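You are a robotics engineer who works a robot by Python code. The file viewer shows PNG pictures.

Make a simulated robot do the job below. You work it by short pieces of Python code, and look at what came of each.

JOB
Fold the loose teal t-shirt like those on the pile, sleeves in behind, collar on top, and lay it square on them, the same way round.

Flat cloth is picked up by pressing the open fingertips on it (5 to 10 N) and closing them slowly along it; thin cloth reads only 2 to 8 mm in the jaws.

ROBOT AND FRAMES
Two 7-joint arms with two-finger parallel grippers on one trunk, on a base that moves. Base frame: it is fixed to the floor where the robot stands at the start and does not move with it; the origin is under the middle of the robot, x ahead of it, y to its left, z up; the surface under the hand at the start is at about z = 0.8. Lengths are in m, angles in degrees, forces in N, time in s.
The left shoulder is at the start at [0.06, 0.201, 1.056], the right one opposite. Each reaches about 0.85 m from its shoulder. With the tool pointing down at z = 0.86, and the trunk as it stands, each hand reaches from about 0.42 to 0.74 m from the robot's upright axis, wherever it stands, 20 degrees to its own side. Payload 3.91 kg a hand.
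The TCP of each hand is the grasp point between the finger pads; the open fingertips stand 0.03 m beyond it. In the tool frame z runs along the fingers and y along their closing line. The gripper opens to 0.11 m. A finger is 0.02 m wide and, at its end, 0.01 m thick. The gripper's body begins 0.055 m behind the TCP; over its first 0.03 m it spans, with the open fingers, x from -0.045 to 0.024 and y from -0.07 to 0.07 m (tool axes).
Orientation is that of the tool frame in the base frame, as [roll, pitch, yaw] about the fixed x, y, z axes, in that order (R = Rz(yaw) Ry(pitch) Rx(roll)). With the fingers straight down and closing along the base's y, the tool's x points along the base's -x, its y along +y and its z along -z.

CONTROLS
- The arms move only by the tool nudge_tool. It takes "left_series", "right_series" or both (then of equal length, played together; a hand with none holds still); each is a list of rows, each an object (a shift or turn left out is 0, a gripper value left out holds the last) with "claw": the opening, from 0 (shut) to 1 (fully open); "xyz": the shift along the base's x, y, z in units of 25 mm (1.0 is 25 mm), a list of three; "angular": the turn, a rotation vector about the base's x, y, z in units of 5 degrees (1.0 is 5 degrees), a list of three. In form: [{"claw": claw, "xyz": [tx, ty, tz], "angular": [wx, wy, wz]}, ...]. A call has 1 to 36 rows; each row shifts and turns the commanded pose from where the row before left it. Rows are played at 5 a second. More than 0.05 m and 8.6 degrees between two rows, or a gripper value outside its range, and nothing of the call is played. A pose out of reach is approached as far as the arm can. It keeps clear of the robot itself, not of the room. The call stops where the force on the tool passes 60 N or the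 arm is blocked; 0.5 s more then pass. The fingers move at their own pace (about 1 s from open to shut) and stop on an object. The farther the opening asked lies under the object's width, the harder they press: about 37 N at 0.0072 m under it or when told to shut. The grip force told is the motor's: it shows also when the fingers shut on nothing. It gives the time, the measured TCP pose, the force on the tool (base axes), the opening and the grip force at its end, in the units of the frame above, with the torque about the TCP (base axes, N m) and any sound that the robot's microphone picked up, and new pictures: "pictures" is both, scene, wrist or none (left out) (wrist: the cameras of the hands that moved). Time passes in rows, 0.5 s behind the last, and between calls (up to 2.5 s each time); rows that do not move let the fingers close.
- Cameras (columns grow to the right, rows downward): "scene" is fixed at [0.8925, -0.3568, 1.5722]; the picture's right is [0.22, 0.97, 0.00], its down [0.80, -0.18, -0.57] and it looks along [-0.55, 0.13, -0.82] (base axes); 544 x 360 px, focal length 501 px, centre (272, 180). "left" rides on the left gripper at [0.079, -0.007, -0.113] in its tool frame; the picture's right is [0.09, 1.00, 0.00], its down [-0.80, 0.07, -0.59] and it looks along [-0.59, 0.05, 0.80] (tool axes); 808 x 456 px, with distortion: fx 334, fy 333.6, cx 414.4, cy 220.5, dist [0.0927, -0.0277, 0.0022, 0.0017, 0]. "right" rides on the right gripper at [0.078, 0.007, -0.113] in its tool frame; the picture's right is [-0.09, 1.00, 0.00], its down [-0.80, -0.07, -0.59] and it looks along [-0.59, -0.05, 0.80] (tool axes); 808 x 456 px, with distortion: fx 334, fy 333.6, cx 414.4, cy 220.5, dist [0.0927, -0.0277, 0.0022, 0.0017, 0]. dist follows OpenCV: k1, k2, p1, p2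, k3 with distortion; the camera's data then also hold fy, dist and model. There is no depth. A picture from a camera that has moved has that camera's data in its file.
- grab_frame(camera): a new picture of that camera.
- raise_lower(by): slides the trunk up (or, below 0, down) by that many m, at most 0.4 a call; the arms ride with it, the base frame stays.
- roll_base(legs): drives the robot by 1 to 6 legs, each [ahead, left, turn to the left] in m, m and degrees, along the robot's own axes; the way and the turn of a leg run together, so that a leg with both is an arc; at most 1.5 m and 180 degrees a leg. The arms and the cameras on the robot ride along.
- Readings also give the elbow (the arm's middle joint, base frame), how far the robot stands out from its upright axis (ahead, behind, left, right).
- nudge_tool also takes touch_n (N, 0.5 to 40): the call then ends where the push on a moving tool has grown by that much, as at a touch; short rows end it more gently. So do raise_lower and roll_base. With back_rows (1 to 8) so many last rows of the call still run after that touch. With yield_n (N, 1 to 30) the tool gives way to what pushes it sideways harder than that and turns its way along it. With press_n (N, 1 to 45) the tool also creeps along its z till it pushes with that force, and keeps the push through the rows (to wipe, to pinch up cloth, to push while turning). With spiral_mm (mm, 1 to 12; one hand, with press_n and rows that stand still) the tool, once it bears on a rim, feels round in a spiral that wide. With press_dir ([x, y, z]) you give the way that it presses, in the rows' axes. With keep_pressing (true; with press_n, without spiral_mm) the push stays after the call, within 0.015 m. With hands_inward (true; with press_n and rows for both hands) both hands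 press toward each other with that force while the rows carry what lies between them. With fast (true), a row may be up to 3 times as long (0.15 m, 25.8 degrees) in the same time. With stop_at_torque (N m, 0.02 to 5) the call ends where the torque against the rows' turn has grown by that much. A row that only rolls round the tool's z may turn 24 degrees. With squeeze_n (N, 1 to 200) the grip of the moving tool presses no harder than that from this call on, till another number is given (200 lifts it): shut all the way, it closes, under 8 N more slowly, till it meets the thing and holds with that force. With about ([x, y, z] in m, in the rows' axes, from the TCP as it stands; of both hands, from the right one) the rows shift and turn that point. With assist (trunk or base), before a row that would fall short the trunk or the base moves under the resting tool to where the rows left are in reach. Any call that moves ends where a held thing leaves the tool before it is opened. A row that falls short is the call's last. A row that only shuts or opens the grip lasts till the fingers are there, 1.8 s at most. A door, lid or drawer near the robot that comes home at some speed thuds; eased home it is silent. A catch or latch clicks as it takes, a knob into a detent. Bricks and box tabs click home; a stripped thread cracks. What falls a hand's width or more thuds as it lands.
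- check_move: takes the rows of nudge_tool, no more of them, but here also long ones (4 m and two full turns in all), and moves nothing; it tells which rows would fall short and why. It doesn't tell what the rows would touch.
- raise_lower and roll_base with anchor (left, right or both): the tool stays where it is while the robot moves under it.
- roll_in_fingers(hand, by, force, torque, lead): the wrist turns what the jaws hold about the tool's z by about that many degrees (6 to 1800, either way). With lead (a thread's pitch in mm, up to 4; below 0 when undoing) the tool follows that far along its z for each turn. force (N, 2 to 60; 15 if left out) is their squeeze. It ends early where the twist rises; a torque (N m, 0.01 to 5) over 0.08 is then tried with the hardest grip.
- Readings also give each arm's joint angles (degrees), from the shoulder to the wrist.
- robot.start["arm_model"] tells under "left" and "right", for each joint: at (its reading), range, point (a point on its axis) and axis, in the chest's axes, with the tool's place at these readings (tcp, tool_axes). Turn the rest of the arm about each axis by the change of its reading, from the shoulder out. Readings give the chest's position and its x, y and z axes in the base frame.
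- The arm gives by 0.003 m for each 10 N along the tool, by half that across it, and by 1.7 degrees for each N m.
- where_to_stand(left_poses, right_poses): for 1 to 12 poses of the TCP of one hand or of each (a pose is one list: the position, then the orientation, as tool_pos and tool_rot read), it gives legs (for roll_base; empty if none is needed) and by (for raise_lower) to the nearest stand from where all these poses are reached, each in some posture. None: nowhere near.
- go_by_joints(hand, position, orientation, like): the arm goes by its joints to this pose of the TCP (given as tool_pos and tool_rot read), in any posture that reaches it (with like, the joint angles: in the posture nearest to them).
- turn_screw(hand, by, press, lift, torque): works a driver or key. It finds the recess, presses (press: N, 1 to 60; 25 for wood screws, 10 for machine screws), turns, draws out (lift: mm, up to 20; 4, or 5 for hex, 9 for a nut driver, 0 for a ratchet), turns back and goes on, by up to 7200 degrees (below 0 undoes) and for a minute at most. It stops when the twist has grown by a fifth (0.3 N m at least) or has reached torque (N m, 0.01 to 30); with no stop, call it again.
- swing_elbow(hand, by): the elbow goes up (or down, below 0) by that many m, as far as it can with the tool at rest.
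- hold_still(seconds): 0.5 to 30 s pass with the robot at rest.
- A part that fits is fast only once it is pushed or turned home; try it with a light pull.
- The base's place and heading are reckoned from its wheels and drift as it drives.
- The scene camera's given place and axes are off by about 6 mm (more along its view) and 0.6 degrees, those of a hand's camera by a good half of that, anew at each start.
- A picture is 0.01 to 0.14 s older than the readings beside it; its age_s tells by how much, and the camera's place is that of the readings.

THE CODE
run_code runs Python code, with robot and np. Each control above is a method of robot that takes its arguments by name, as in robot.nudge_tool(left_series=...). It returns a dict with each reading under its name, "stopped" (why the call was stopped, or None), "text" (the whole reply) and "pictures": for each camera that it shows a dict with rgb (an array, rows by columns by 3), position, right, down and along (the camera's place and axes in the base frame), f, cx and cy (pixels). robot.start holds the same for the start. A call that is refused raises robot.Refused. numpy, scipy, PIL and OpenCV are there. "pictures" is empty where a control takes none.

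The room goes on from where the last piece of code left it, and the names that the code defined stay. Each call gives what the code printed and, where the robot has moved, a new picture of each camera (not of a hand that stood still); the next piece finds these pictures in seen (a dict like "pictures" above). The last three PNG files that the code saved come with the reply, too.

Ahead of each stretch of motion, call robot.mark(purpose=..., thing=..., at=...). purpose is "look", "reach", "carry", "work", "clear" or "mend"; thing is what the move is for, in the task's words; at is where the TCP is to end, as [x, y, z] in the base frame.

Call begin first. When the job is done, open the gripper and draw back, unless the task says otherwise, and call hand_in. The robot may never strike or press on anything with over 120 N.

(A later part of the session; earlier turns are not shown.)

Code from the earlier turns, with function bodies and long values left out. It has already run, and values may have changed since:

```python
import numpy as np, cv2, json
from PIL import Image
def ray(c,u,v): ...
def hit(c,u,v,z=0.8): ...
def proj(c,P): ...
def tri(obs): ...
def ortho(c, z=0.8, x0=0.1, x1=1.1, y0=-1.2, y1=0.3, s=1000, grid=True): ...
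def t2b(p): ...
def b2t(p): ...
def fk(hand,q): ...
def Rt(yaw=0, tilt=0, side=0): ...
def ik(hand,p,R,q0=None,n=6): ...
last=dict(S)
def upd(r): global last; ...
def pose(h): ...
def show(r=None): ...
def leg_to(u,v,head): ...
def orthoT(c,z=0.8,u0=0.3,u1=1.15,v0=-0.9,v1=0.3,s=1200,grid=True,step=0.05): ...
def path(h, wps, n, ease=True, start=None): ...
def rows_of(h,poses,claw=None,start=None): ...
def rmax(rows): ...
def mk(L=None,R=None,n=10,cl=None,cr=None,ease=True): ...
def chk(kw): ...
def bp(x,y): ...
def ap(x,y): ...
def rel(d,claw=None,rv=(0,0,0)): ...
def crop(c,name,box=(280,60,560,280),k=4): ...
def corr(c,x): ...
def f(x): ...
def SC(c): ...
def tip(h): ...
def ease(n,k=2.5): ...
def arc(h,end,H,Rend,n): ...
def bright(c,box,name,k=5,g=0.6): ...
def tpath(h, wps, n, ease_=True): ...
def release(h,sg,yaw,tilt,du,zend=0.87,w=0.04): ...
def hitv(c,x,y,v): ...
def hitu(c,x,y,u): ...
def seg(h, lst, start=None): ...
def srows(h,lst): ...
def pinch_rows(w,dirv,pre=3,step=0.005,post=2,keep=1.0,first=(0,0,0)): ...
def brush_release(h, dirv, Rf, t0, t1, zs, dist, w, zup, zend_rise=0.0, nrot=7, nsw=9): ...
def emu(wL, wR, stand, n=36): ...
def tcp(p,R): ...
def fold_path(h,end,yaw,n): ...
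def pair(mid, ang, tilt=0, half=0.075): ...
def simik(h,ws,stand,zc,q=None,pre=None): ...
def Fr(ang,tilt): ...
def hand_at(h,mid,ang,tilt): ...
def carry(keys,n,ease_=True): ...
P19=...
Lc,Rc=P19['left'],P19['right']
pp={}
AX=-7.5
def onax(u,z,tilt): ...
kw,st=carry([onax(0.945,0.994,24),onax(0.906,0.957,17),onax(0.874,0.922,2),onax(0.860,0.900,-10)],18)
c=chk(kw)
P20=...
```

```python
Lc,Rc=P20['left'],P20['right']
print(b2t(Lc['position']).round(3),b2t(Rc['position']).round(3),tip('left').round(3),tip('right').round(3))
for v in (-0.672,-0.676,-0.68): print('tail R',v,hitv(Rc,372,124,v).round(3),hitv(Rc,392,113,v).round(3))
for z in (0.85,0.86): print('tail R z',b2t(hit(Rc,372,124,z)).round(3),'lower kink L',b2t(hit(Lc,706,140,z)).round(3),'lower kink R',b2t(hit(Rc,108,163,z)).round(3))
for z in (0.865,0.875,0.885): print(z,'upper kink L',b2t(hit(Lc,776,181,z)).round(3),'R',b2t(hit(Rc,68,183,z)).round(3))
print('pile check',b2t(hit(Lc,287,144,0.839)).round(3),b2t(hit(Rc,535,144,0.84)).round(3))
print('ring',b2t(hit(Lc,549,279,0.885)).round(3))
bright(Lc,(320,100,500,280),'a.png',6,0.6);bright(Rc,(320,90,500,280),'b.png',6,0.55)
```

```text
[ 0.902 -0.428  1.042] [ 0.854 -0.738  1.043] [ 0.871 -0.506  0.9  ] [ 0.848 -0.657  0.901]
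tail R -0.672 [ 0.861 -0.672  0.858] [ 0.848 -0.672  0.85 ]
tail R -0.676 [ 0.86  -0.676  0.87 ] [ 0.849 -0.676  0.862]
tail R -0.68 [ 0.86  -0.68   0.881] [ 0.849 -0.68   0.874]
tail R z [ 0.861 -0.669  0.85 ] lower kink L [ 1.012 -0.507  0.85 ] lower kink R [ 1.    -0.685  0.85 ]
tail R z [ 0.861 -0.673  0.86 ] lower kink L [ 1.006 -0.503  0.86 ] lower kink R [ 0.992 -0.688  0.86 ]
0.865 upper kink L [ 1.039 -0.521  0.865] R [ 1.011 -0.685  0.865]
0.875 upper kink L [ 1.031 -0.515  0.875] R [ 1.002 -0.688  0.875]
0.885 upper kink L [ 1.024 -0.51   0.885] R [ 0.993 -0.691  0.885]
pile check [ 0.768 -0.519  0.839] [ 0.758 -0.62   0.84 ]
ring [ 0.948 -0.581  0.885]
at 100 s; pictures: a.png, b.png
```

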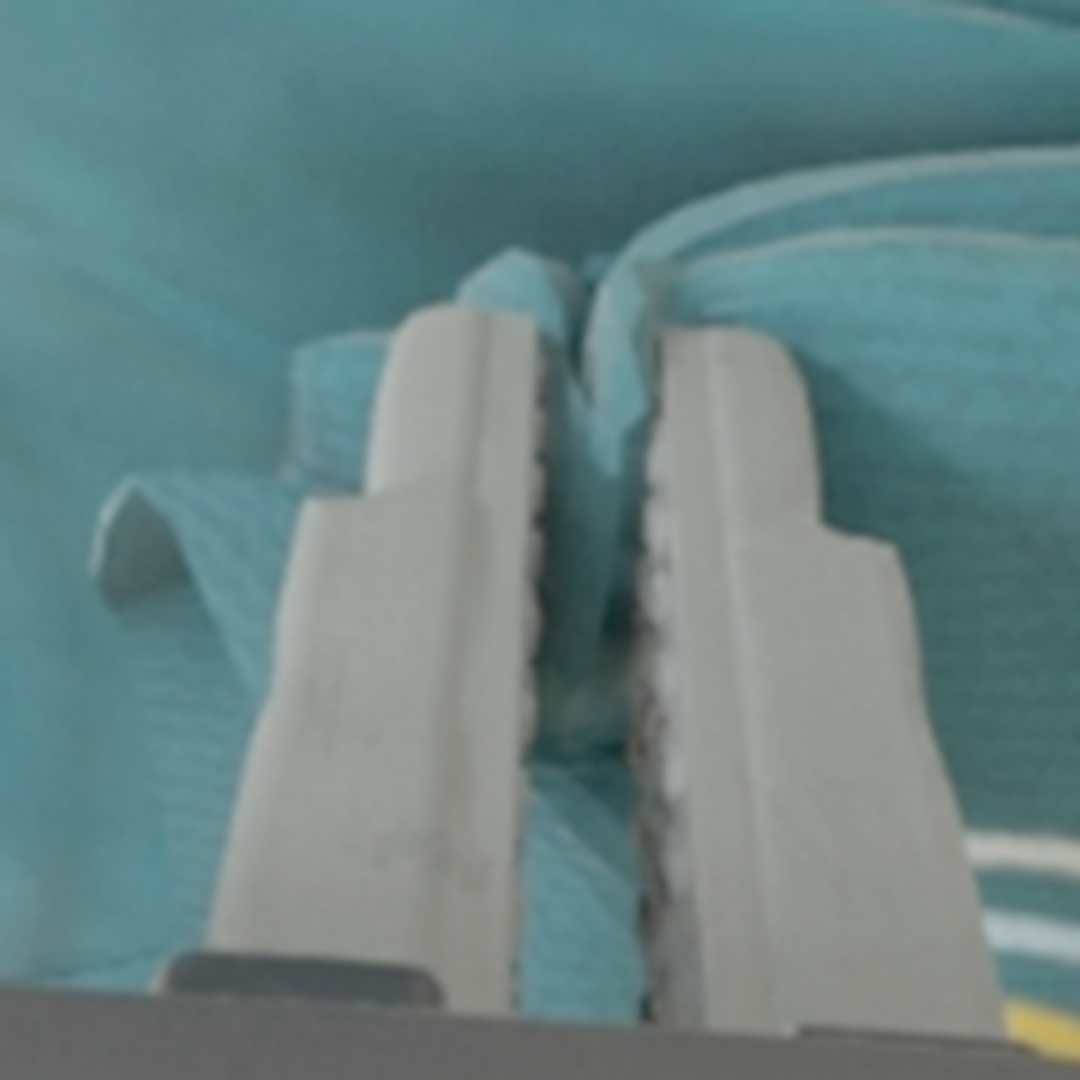

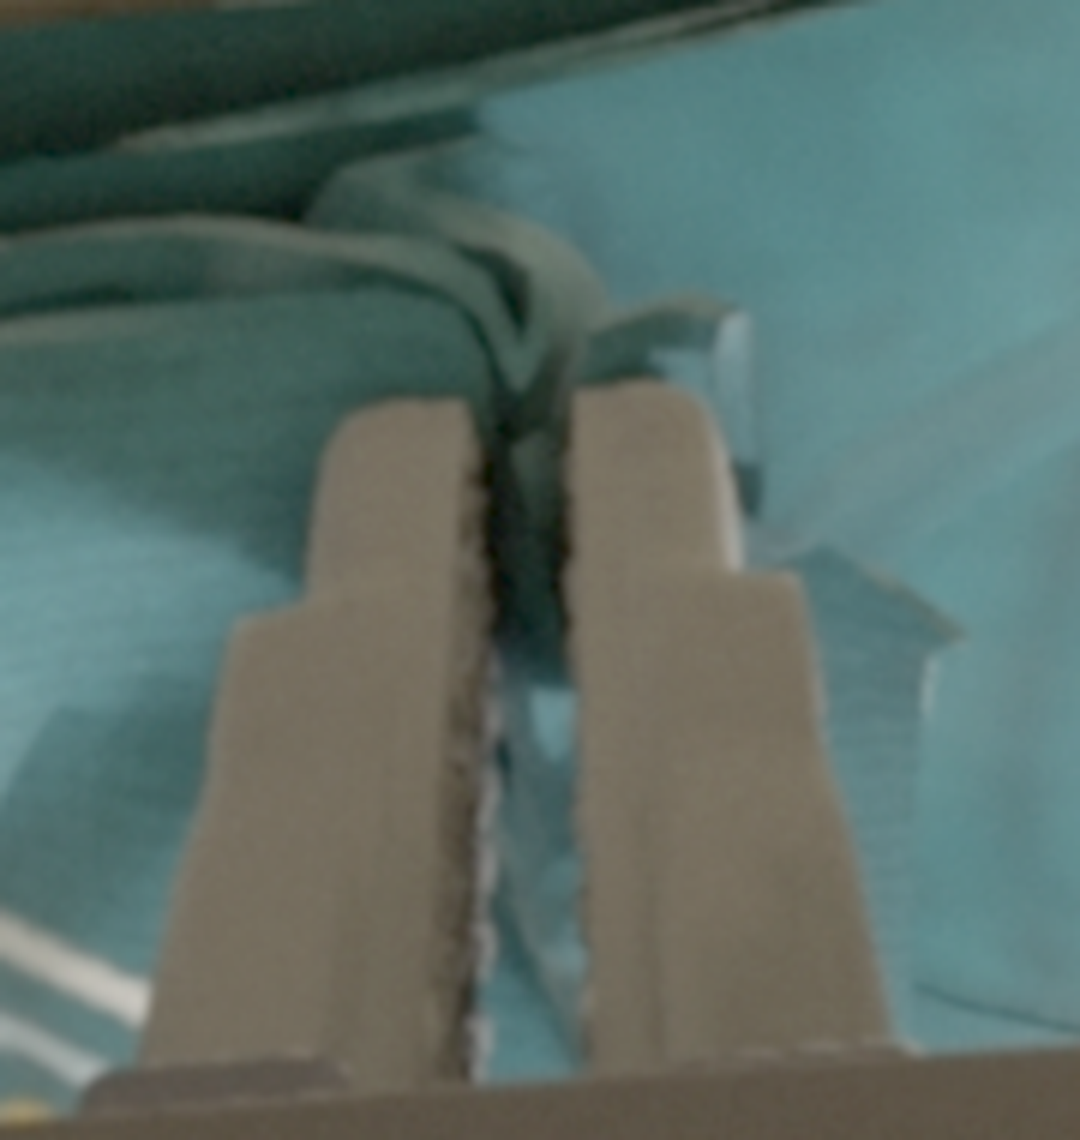

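```python
kw,st=carry([onax(0.868,0.928,-6),onax(0.884,0.952,-1)],7)
c=chk(kw)
if 'every row' in c['text']:
    robot.mark(purpose='mend',thing='hem end of the folded t-shirt, freed from under it',at=list(t2b([0.894,-0.51,0.98])))
    r=upd(robot.nudge_tool(**kw,pictures='wrist')); show(); state=st
    P21=r['pictures']
    bright(P21['left'],(240,20,720,280),'a.png',3,0.7);bright(P21['right'],(120,20,600,280),'b.png',3,0.6)
```

```text
{'left_series': (np.float64(0.012), np.float64(2.0)), 'right_series': (np.float64(0.012), np.float64(2.0))}
every row is in reach
t 101.5 stopped None base [ 0.284 -0.324] -35.0 chest z 1.1135
left [ 0.896  -0.509   0.9824] zdir [-0.03 -0.   -1.  ] ydir [ 0.99 -0.14 -0.03] F [ 0.3 -0.3 -0.7] open 0.0075 grip 18.1 q [-6.2, 82.4, 63.6, 35.9, -78.2, 94.4, -43.9] elbow [ 0.72 -0.25  1.17]
right [ 0.8735 -0.6606  0.9822] zdir [-0.03  0.01 -1.  ] ydir [-0.99  0.13  0.03] F [ 0.4  0.7 -0.1] open 0.0067 grip 28.8 q [2.4, 63.7, 21.7, 45.9, -39.8, 80.1, -79.0] elbow [ 0.57 -0.68  1.25]
at 102 s; pictures: scene, right, left, a.png, b.png
```

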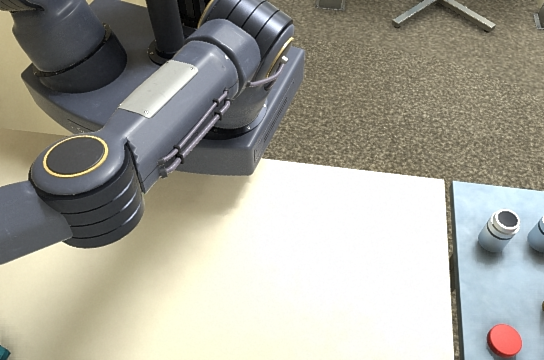

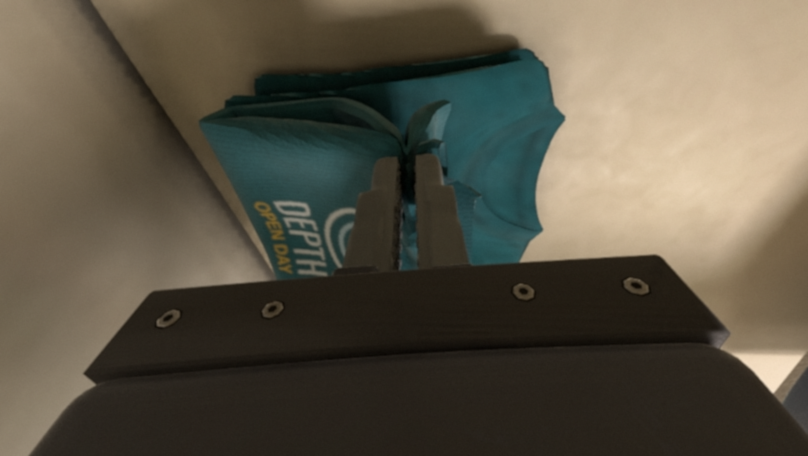

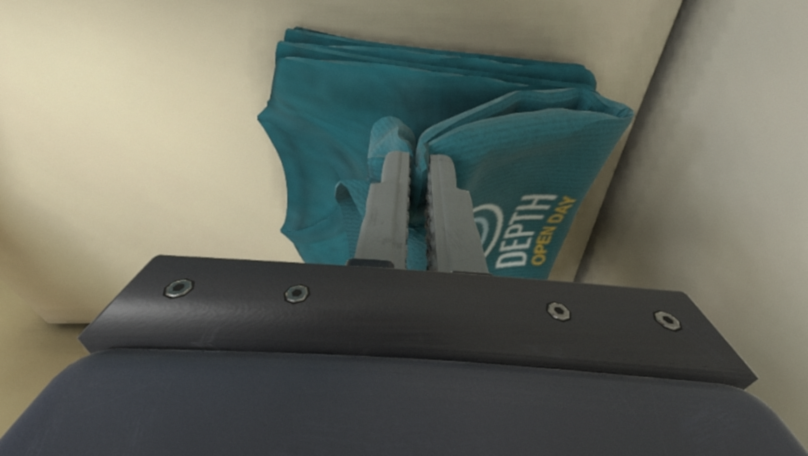

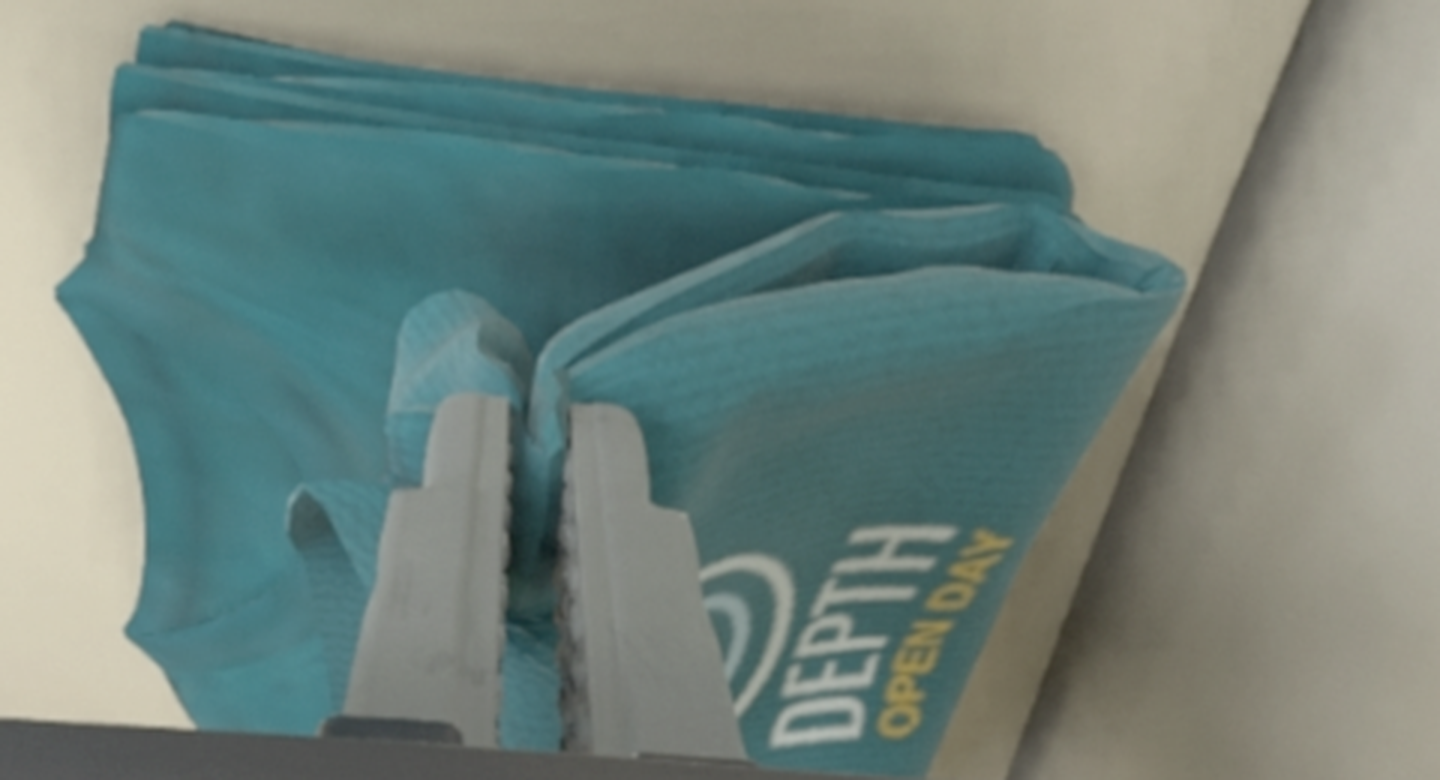

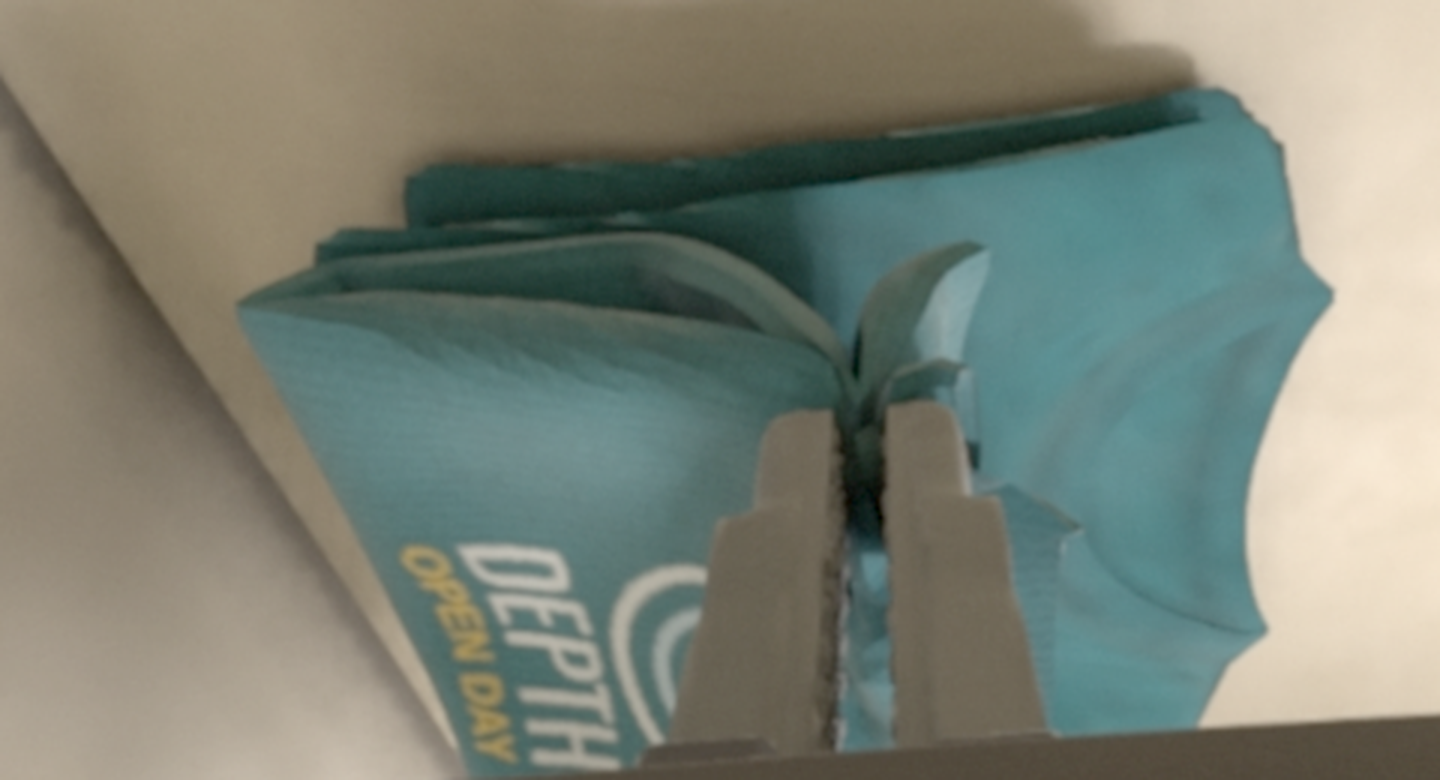

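```python
kw,st=carry([onax(0.888,0.925,-2),onax(0.897,0.900,0),onax(0.901,0.884,2)],9)
c=chk(kw)
if 'every row' in c['text']:
    robot.mark(purpose='carry',thing='folded t-shirt, laid on the pile',at=list(t2b([0.864,-0.505,0.897])))
    r=upd(robot.nudge_tool(**kw,pictures='wrist')); show(); state=st
    P22=r['pictures']
    bright(P22['left'],(180,20,760,280),'a.png',3,0.7);bright(P22['right'],(80,20,660,280),'b.png',3,0.6)
```

```text
{'left_series': (np.float64(0.01), np.float64(1.1)), 'right_series': (np.float64(0.01), np.float64(1.1))}
every row is in reach
t 104.3 stopped None base [ 0.284 -0.324] -35.0 chest z 1.1137
left [ 0.9115 -0.5103  0.9156] zdir [ 0.02 -0.01 -1.  ] ydir [ 0.99 -0.14  0.02] F [-0.5 -0.5  4.2] open 0.0075 grip 18.1 q [-4.6, 87.5, 59.6, 35.4, -80.0, 85.8, -44.6] elbow [ 0.72 -0.26  1.14]
right [ 0.8878 -0.6612  0.9164] zdir [ 0.04 -0.   -1.  ] ydir [-0.99  0.14 -0.04] F [-1.4  1.4  5.7] open 0.0067 grip 28.2 q [4.0, 69.2, 20.0, 46.8, -41.5, 69.9, -77.9] elbow [ 0.58 -0.68  1.22]
at 105 s; pictures: scene, right, left, a.png, b.png
```

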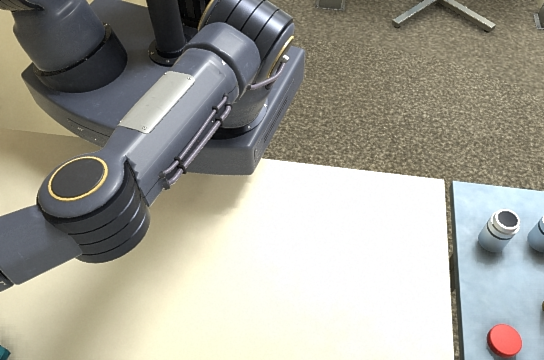

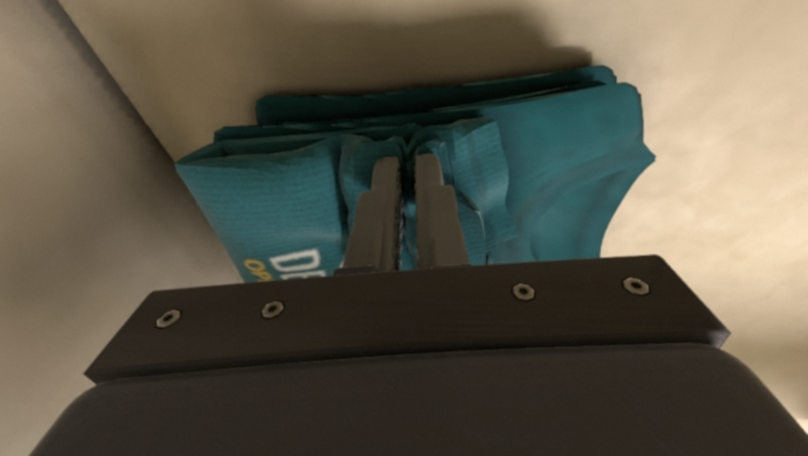

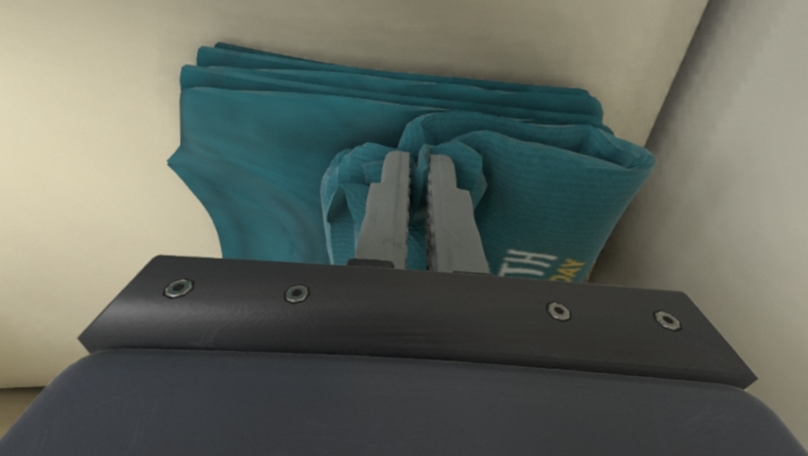

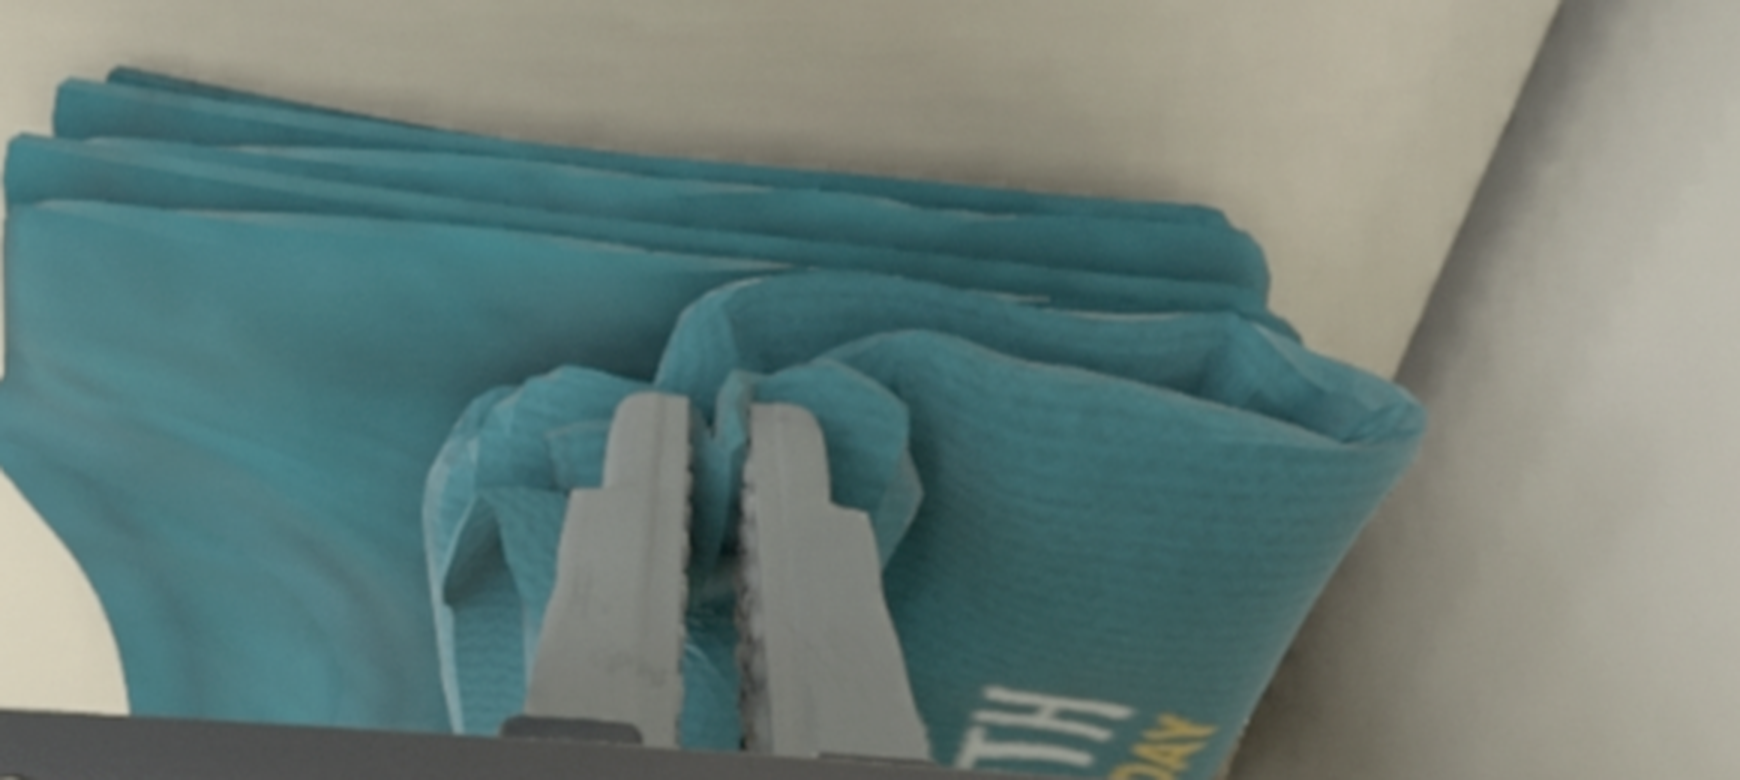

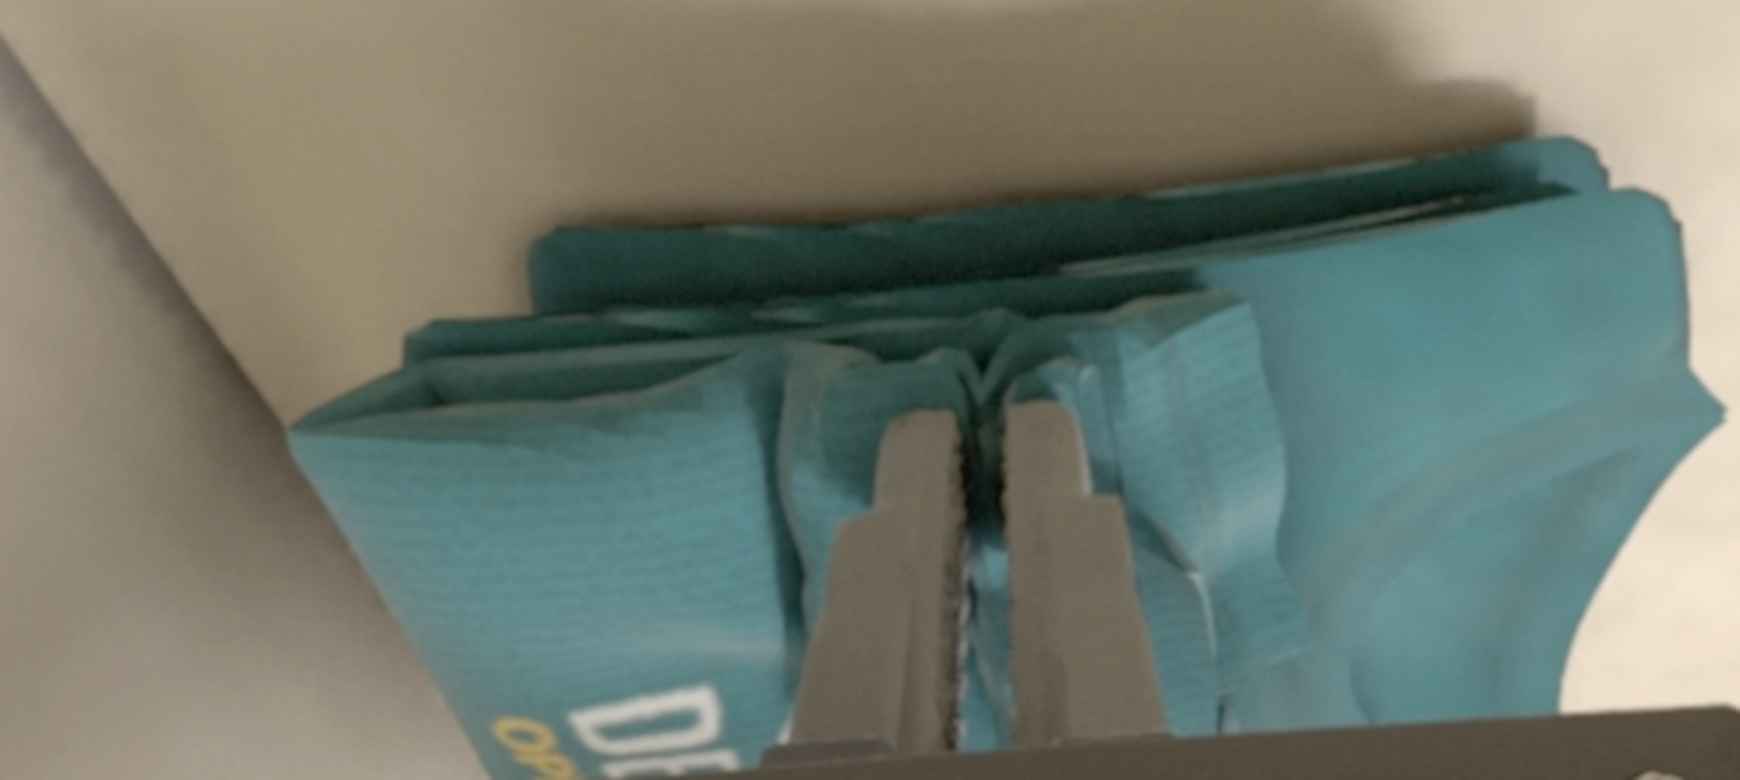

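```python
acc={}
for k in ('left','right'):
    fs=[robot.grab_frame(camera=k) for i in range(4)]
    cs=[f['pictures'][k] for f in fs]; c=dict(cs[0]); c['rgb']=np.mean([x['rgb'].astype(float) for x in cs],0); acc[k]=c
def enh(c,box,name,k=6):
    a=c['rgb'][box[1]:box[3],box[0]:box[2]].astype(float); g=a[...,1]; lo,hi=np.percentile(g,1),np.percentile(g,90)
    a=np.clip((a-lo*0.6)/(hi*1.15-lo*0.6),0,1)*255
    im=Image.fromarray(a.astype(np.uint8)); im.resize((im.width*k,im.height*k),Image.LANCZOS).save(name)
enh(acc['left'],(300,95,520,275),'a.png');enh(acc['right'],(320,100,540,275),'b.png')
```

```text
at 109 s; pictures: a.png, b.png
```

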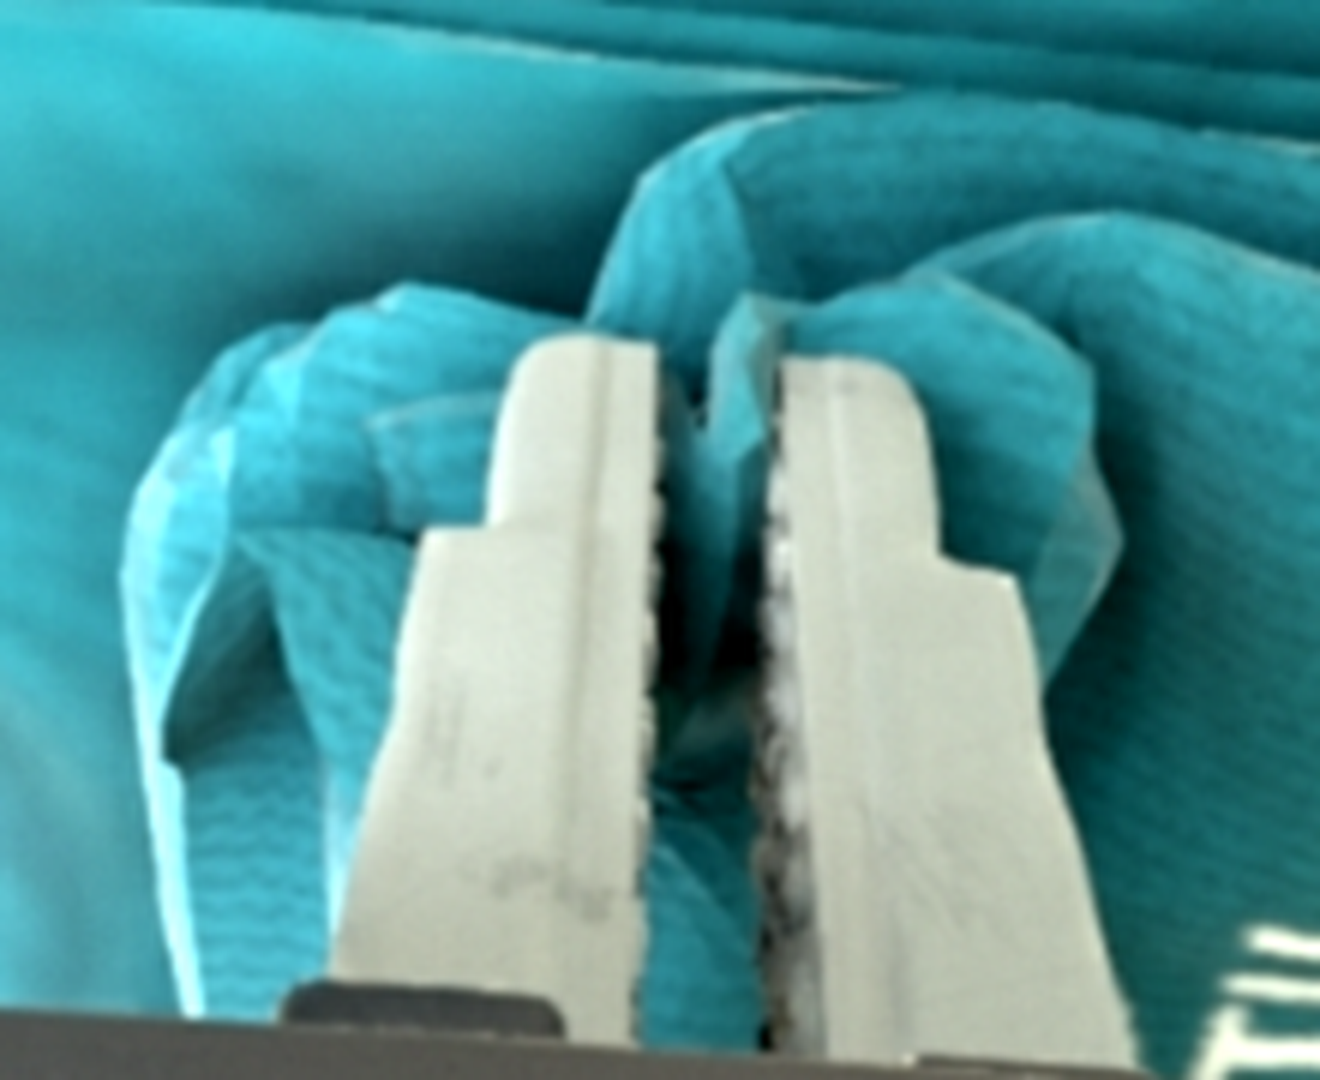

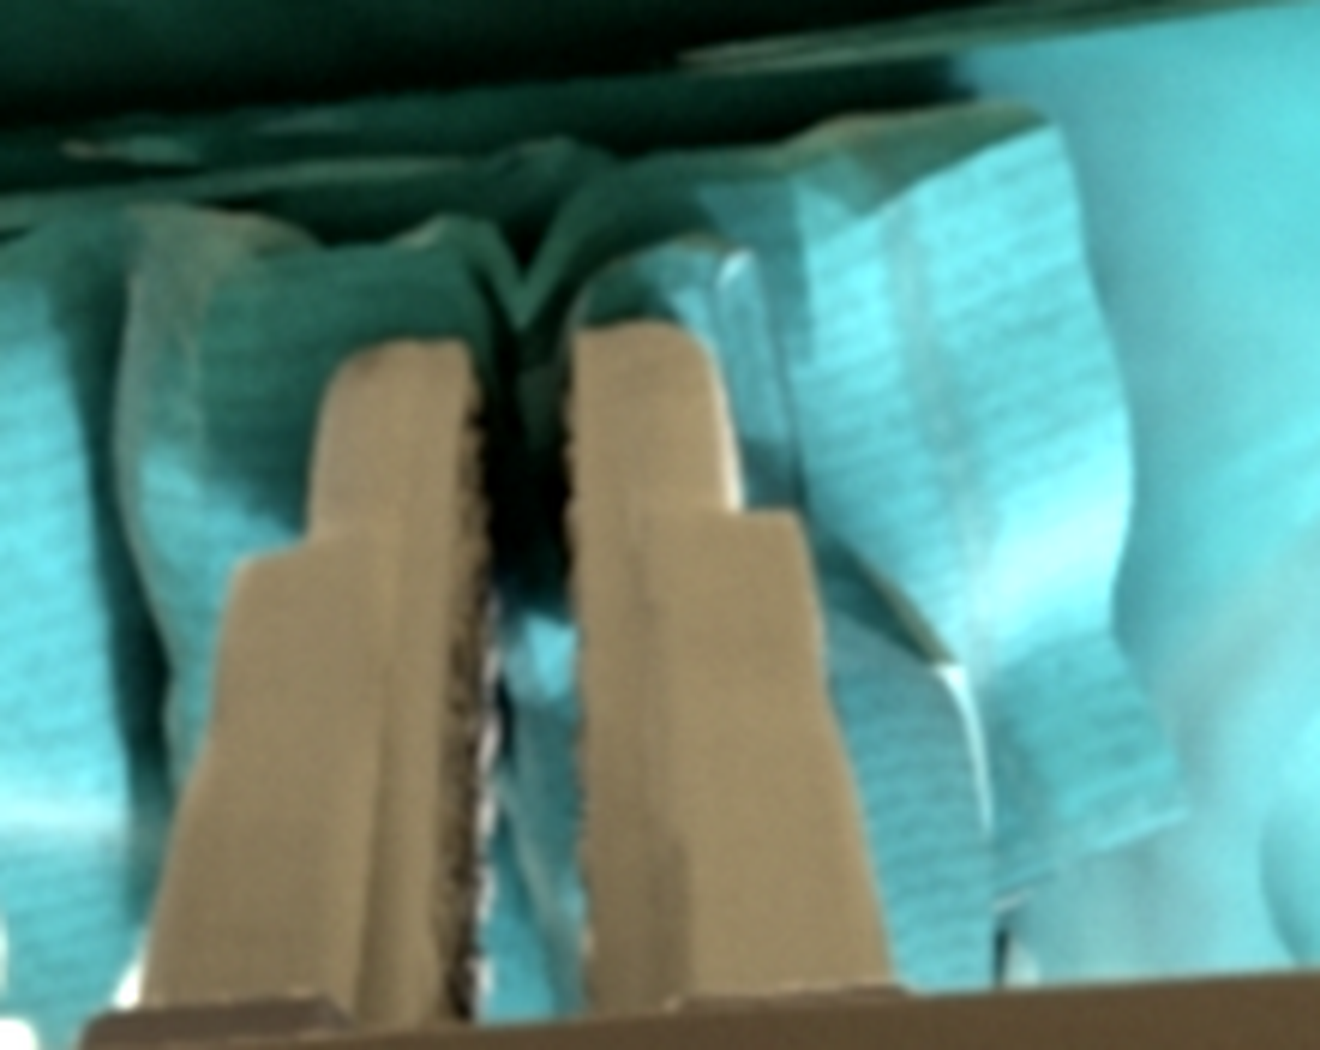

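```python
kw,st=carry([onax(0.896,0.890,1),onax(0.875,0.888,-3),onax(0.853,0.881,-6)],10)
c=chk(kw)
if 'every row' in c['text']:
    r=upd(robot.nudge_tool(**kw,pictures='wrist')); show(); state=st
    P23=r['pictures']
    bright(P23['left'],(180,20,808,280),'a.png',3,0.7);bright(P23['right'],(30,20,660,280),'b.png',3,0.6)
```

```text
{'left_series': (np.float64(0.006), np.float64(1.3)), 'right_series': (np.float64(0.006), np.float64(1.3))}
every row is in reach
t 112.3 stopped None base [ 0.284 -0.324] -35.0 chest z 1.1135
left [ 0.869  -0.5052  0.9098] zdir [-0.1   0.01 -0.99] ydir [ 0.99 -0.14 -0.1 ] F [ 1.8 -0.8  2.5] open 0.0075 grip 18.0 q [-1.4, 87.3, 62.5, 43.3, -77.7, 90.5, -39.5] elbow [ 0.72 -0.24  1.13]
right [ 0.8455 -0.6569  0.9095] zdir [-0.1   0.02 -0.99] ydir [-0.99  0.13  0.1 ] F [2.1 1.4 2.5] open 0.0067 grip 29.1 q [5.2, 66.8, 19.5, 53.1, -39.7, 74.1, -77.0] elbow [ 0.57 -0.69  1.23]
at 112 s; pictures: scene, right, left, a.png, b.png
```

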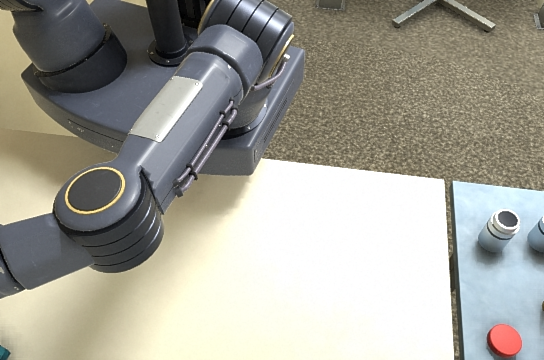

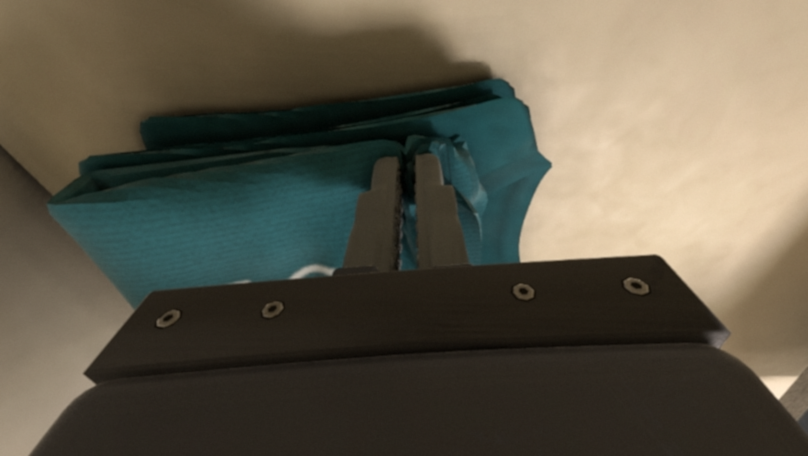

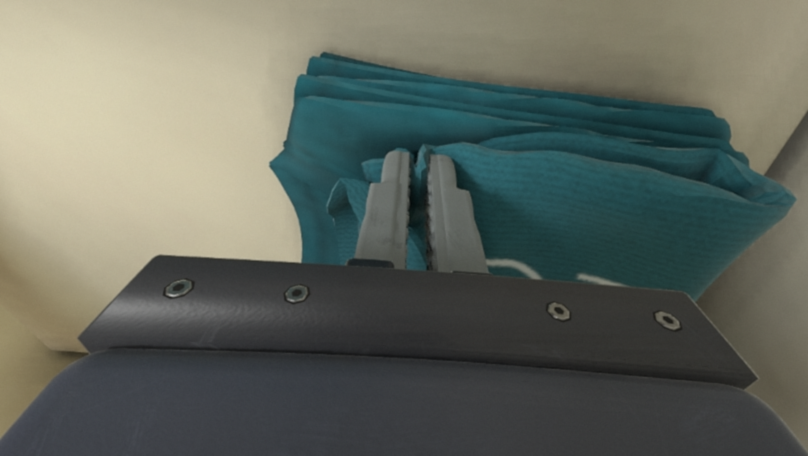

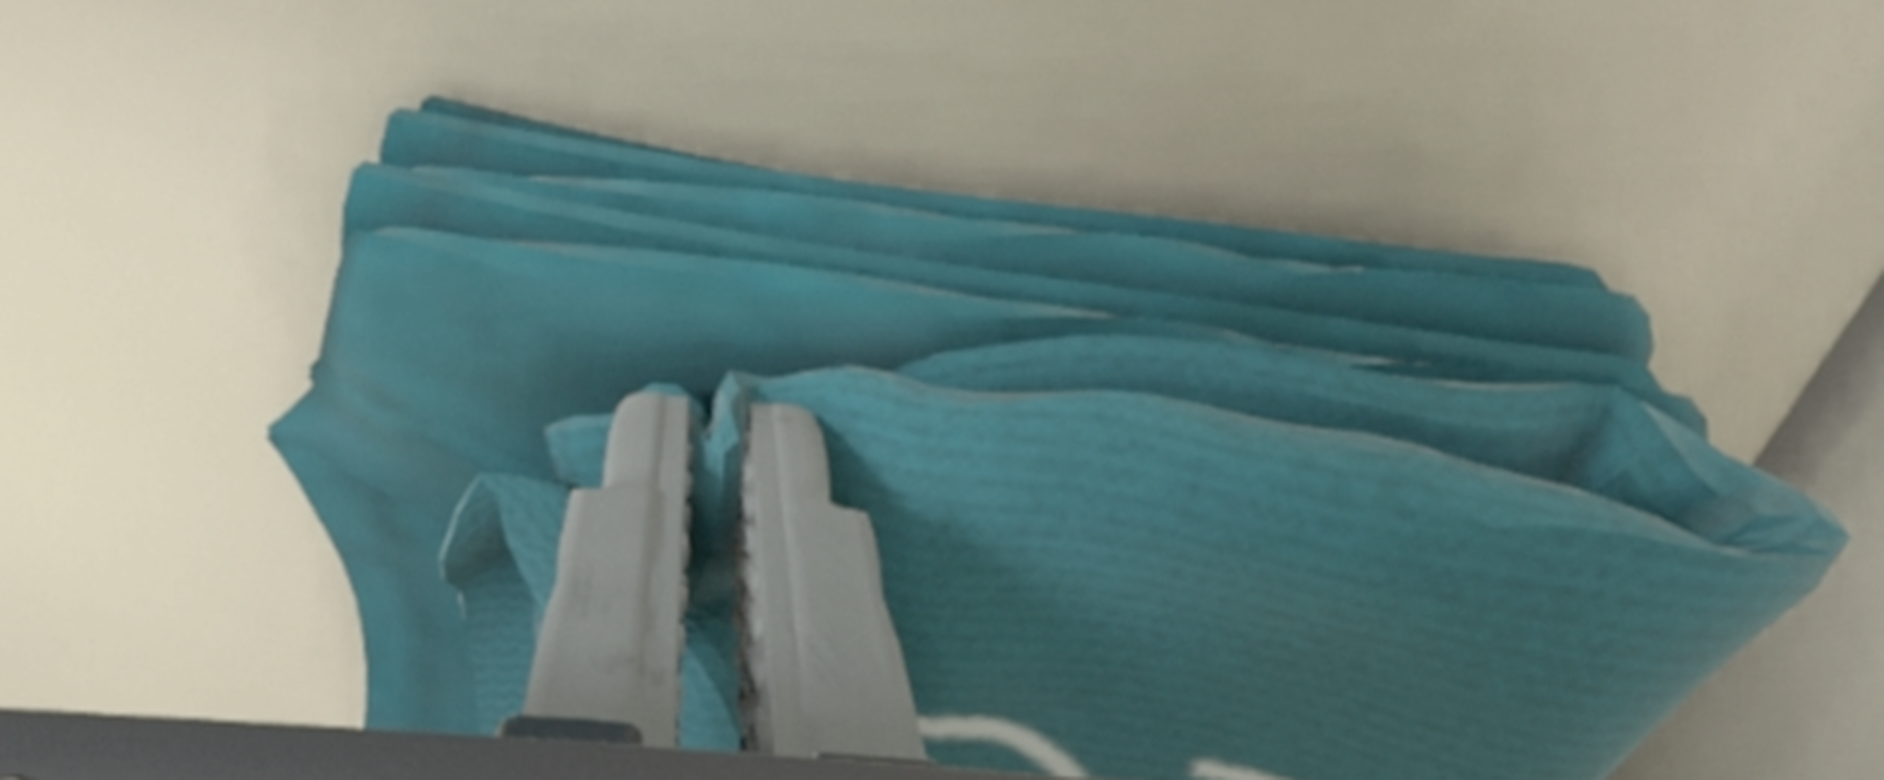

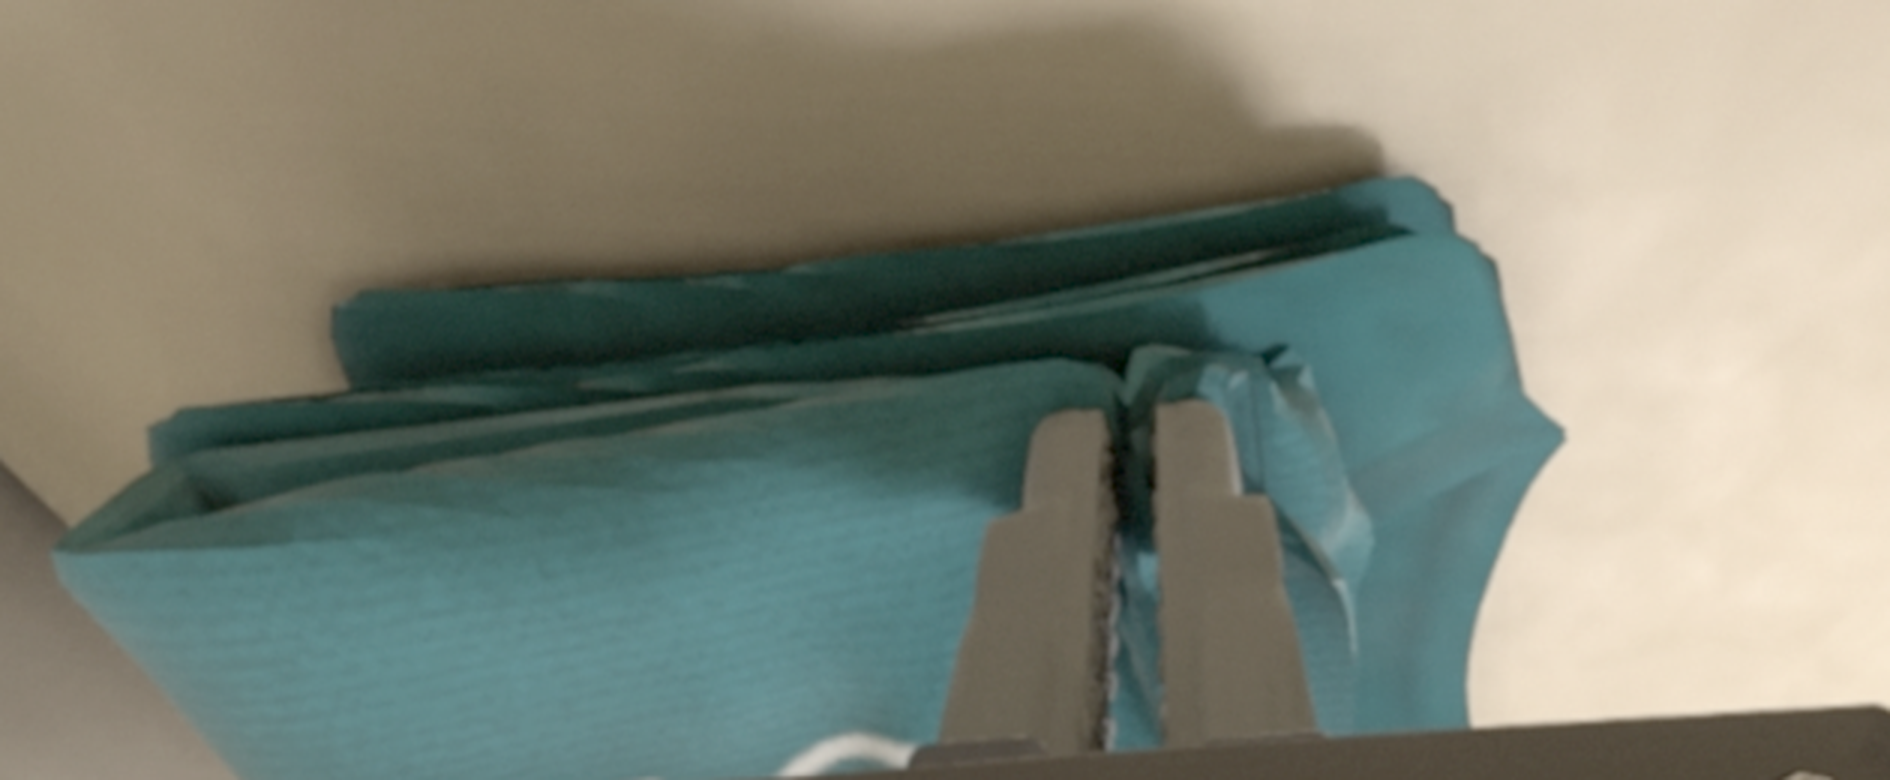

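```python
print('pile check',b2t(hit(P23['left'],270,163,0.839)).round(3),b2t(hit(P23['right'],551,165,0.84)).round(3))
for dv in (0.0,0.06):
    def o2(u,z,t,k=1): 
        x=onax(u,z,t); x[1]+=dv*k; return x
    ks=[o2(0.80,0.92,-6,0.1),o2(0.56,0.90,-22),o2(0.58,0.815,0),o2(0.55,0.86,0),o2(0.70,0.815,0),o2(0.74,0.92,5,0.3),o2(0.97,0.88,25,0)]
    wL=[hand_at('left',k[:3],k[3],k[4]) for k in ks]; wR=[hand_at('right',k[:3],k[3],k[4]) for k in ks]
    stand=(0.284,-0.324,-15)
    print(dv,emu(wL,wR,stand,35))
    for h,w in (('left',wL),('right',wR)):
        for x in simik(h,w,stand,1.113): print('  ',h,x)
```

```text
pile check [ 0.769 -0.519  0.839] [ 0.758 -0.619  0.84 ]
0.0 every row is in reach
   left ([1.0, 82.0, 65.0, 56.0, -75.0, 92.0, -30.0], [0.72, -0.21, 1.16], -0.23)
   left ([9.0, 84.0, 68.0, 98.0, -65.0, 85.0, 3.0], [0.73, -0.17, 1.13], -0.21)
   left ([4.0, 85.0, 55.0, 107.0, -91.0, 74.0, 18.0], [0.72, -0.2, 1.13], -0.2)
   left ([2.0, 81.0, 60.0, 112.0, -86.0, 77.0, 23.0], [0.72, -0.2, 1.16], -0.2)
   left ([8.0, 85.0, 56.0, 87.0, -87.0, 76.0, -6.0], [0.73, -0.18, 1.12], -0.2)
   left ([5.0, 75.0, 62.0, 83.0, -81.0, 83.0, -10.0], [0.72, -0.18, 1.18], -0.18)
   left ([-4.0, 88.0, 55.0, 39.0, -96.0, 67.0, -37.0], [0.71, -0.25, 1.13], -0.25)
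   right ([7.0, 56.0, 20.0, 67.0, -39.0, 72.0, -74.0], [0.53, -0.7, 1.28], -0.7)
   right ([15.0, 38.0, 19.0, 112.0, -36.0, 63.0, -65.0], [0.44, -0.72, 1.35], -0.72)
   right ([10.0, 43.0, 4.0, 125.0, -67.0, 24.0, -40.0], [0.47, -0.71, 1.33], -0.72)
   right ([12.0, 32.0, 8.0, 132.0, -60.0, 28.0, -45.0], [0.42, -0.71, 1.37], -0.71)
   right ([12.0, 52.0, 14.0, 100.0, -52.0, 40.0, -58.0], [0.51, -0.72, 1.29], -0.72)
   right ([12.0, 42.0, 20.0, 96.0, -45.0, 50.0, -63.0], [0.47, -0.71, 1.34], -0.72)
   right ([7.0, 70.0, 21.0, 51.0, -51.0, 44.0, -73.0], [0.57, -0.69, 1.21], -0.71)
0.06 every row is in reach
   left ([2.0, 82.0, 65.0, 58.0, -75.0, 92.0, -30.0], [0.72, -0.2, 1.16], -0.23)
   left ([18.0, 79.0, 68.0, 108.0, -64.0, 84.0, 2.0], [0.73, -0.11, 1.14], -0.2)
   left ([14.0, 81.0, 55.0, 117.0, -94.0, 74.0, 18.0], [0.73, -0.14, 1.13], -0.14)
   left ([11.0, 77.0, 61.0, 123.0, -88.0, 77.0, 24.0], [0.73, -0.14, 1.16], -0.14)
   left ([17.0, 81.0, 56.0, 97.0, -88.0, 75.0, -5.0], [0.73, -0.12, 1.13], -0.14)
   left ([8.0, 74.0, 63.0, 87.0, -82.0, 83.0, -10.0], [0.72, -0.16, 1.18], -0.16)
   left ([-4.0, 89.0, 56.0, 39.0, -97.0, 68.0, -37.0], [0.71, -0.25, 1.13], -0.25)
   right ([7.0, 56.0, 20.0, 68.0, -39.0, 72.0, -73.0], [0.53, -0.7, 1.28], -0.7)
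   right ([8.0, 41.0, 21.0, 115.0, -34.0, 61.0, -56.0], [0.47, -0.7, 1.34], -0.7)
   right ([-3.0, 46.0, 1.0, 127.0, -69.0, 22.0, -26.0], [0.5, -0.66, 1.34], -0.7)
   right ([-2.0, 36.0, 6.0, 134.0, -62.0, 26.0, -30.0], [0.45, -0.67, 1.37], -0.67)
   right ([4.0, 54.0, 12.0, 102.0, -53.0, 39.0, -48.0], [0.53, -0.69, 1.29], -0.69)
   right ([9.0, 42.0, 20.0, 97.0, -45.0, 50.0, -61.0], [0.47, -0.71, 1.34], -0.71)
   right ([6.0, 70.0, 20.0, 51.0, -50.0, 44.0, -73.0], [0.57, -0.68, 1.21], -0.71)
at 112 s; pictures: scene
```

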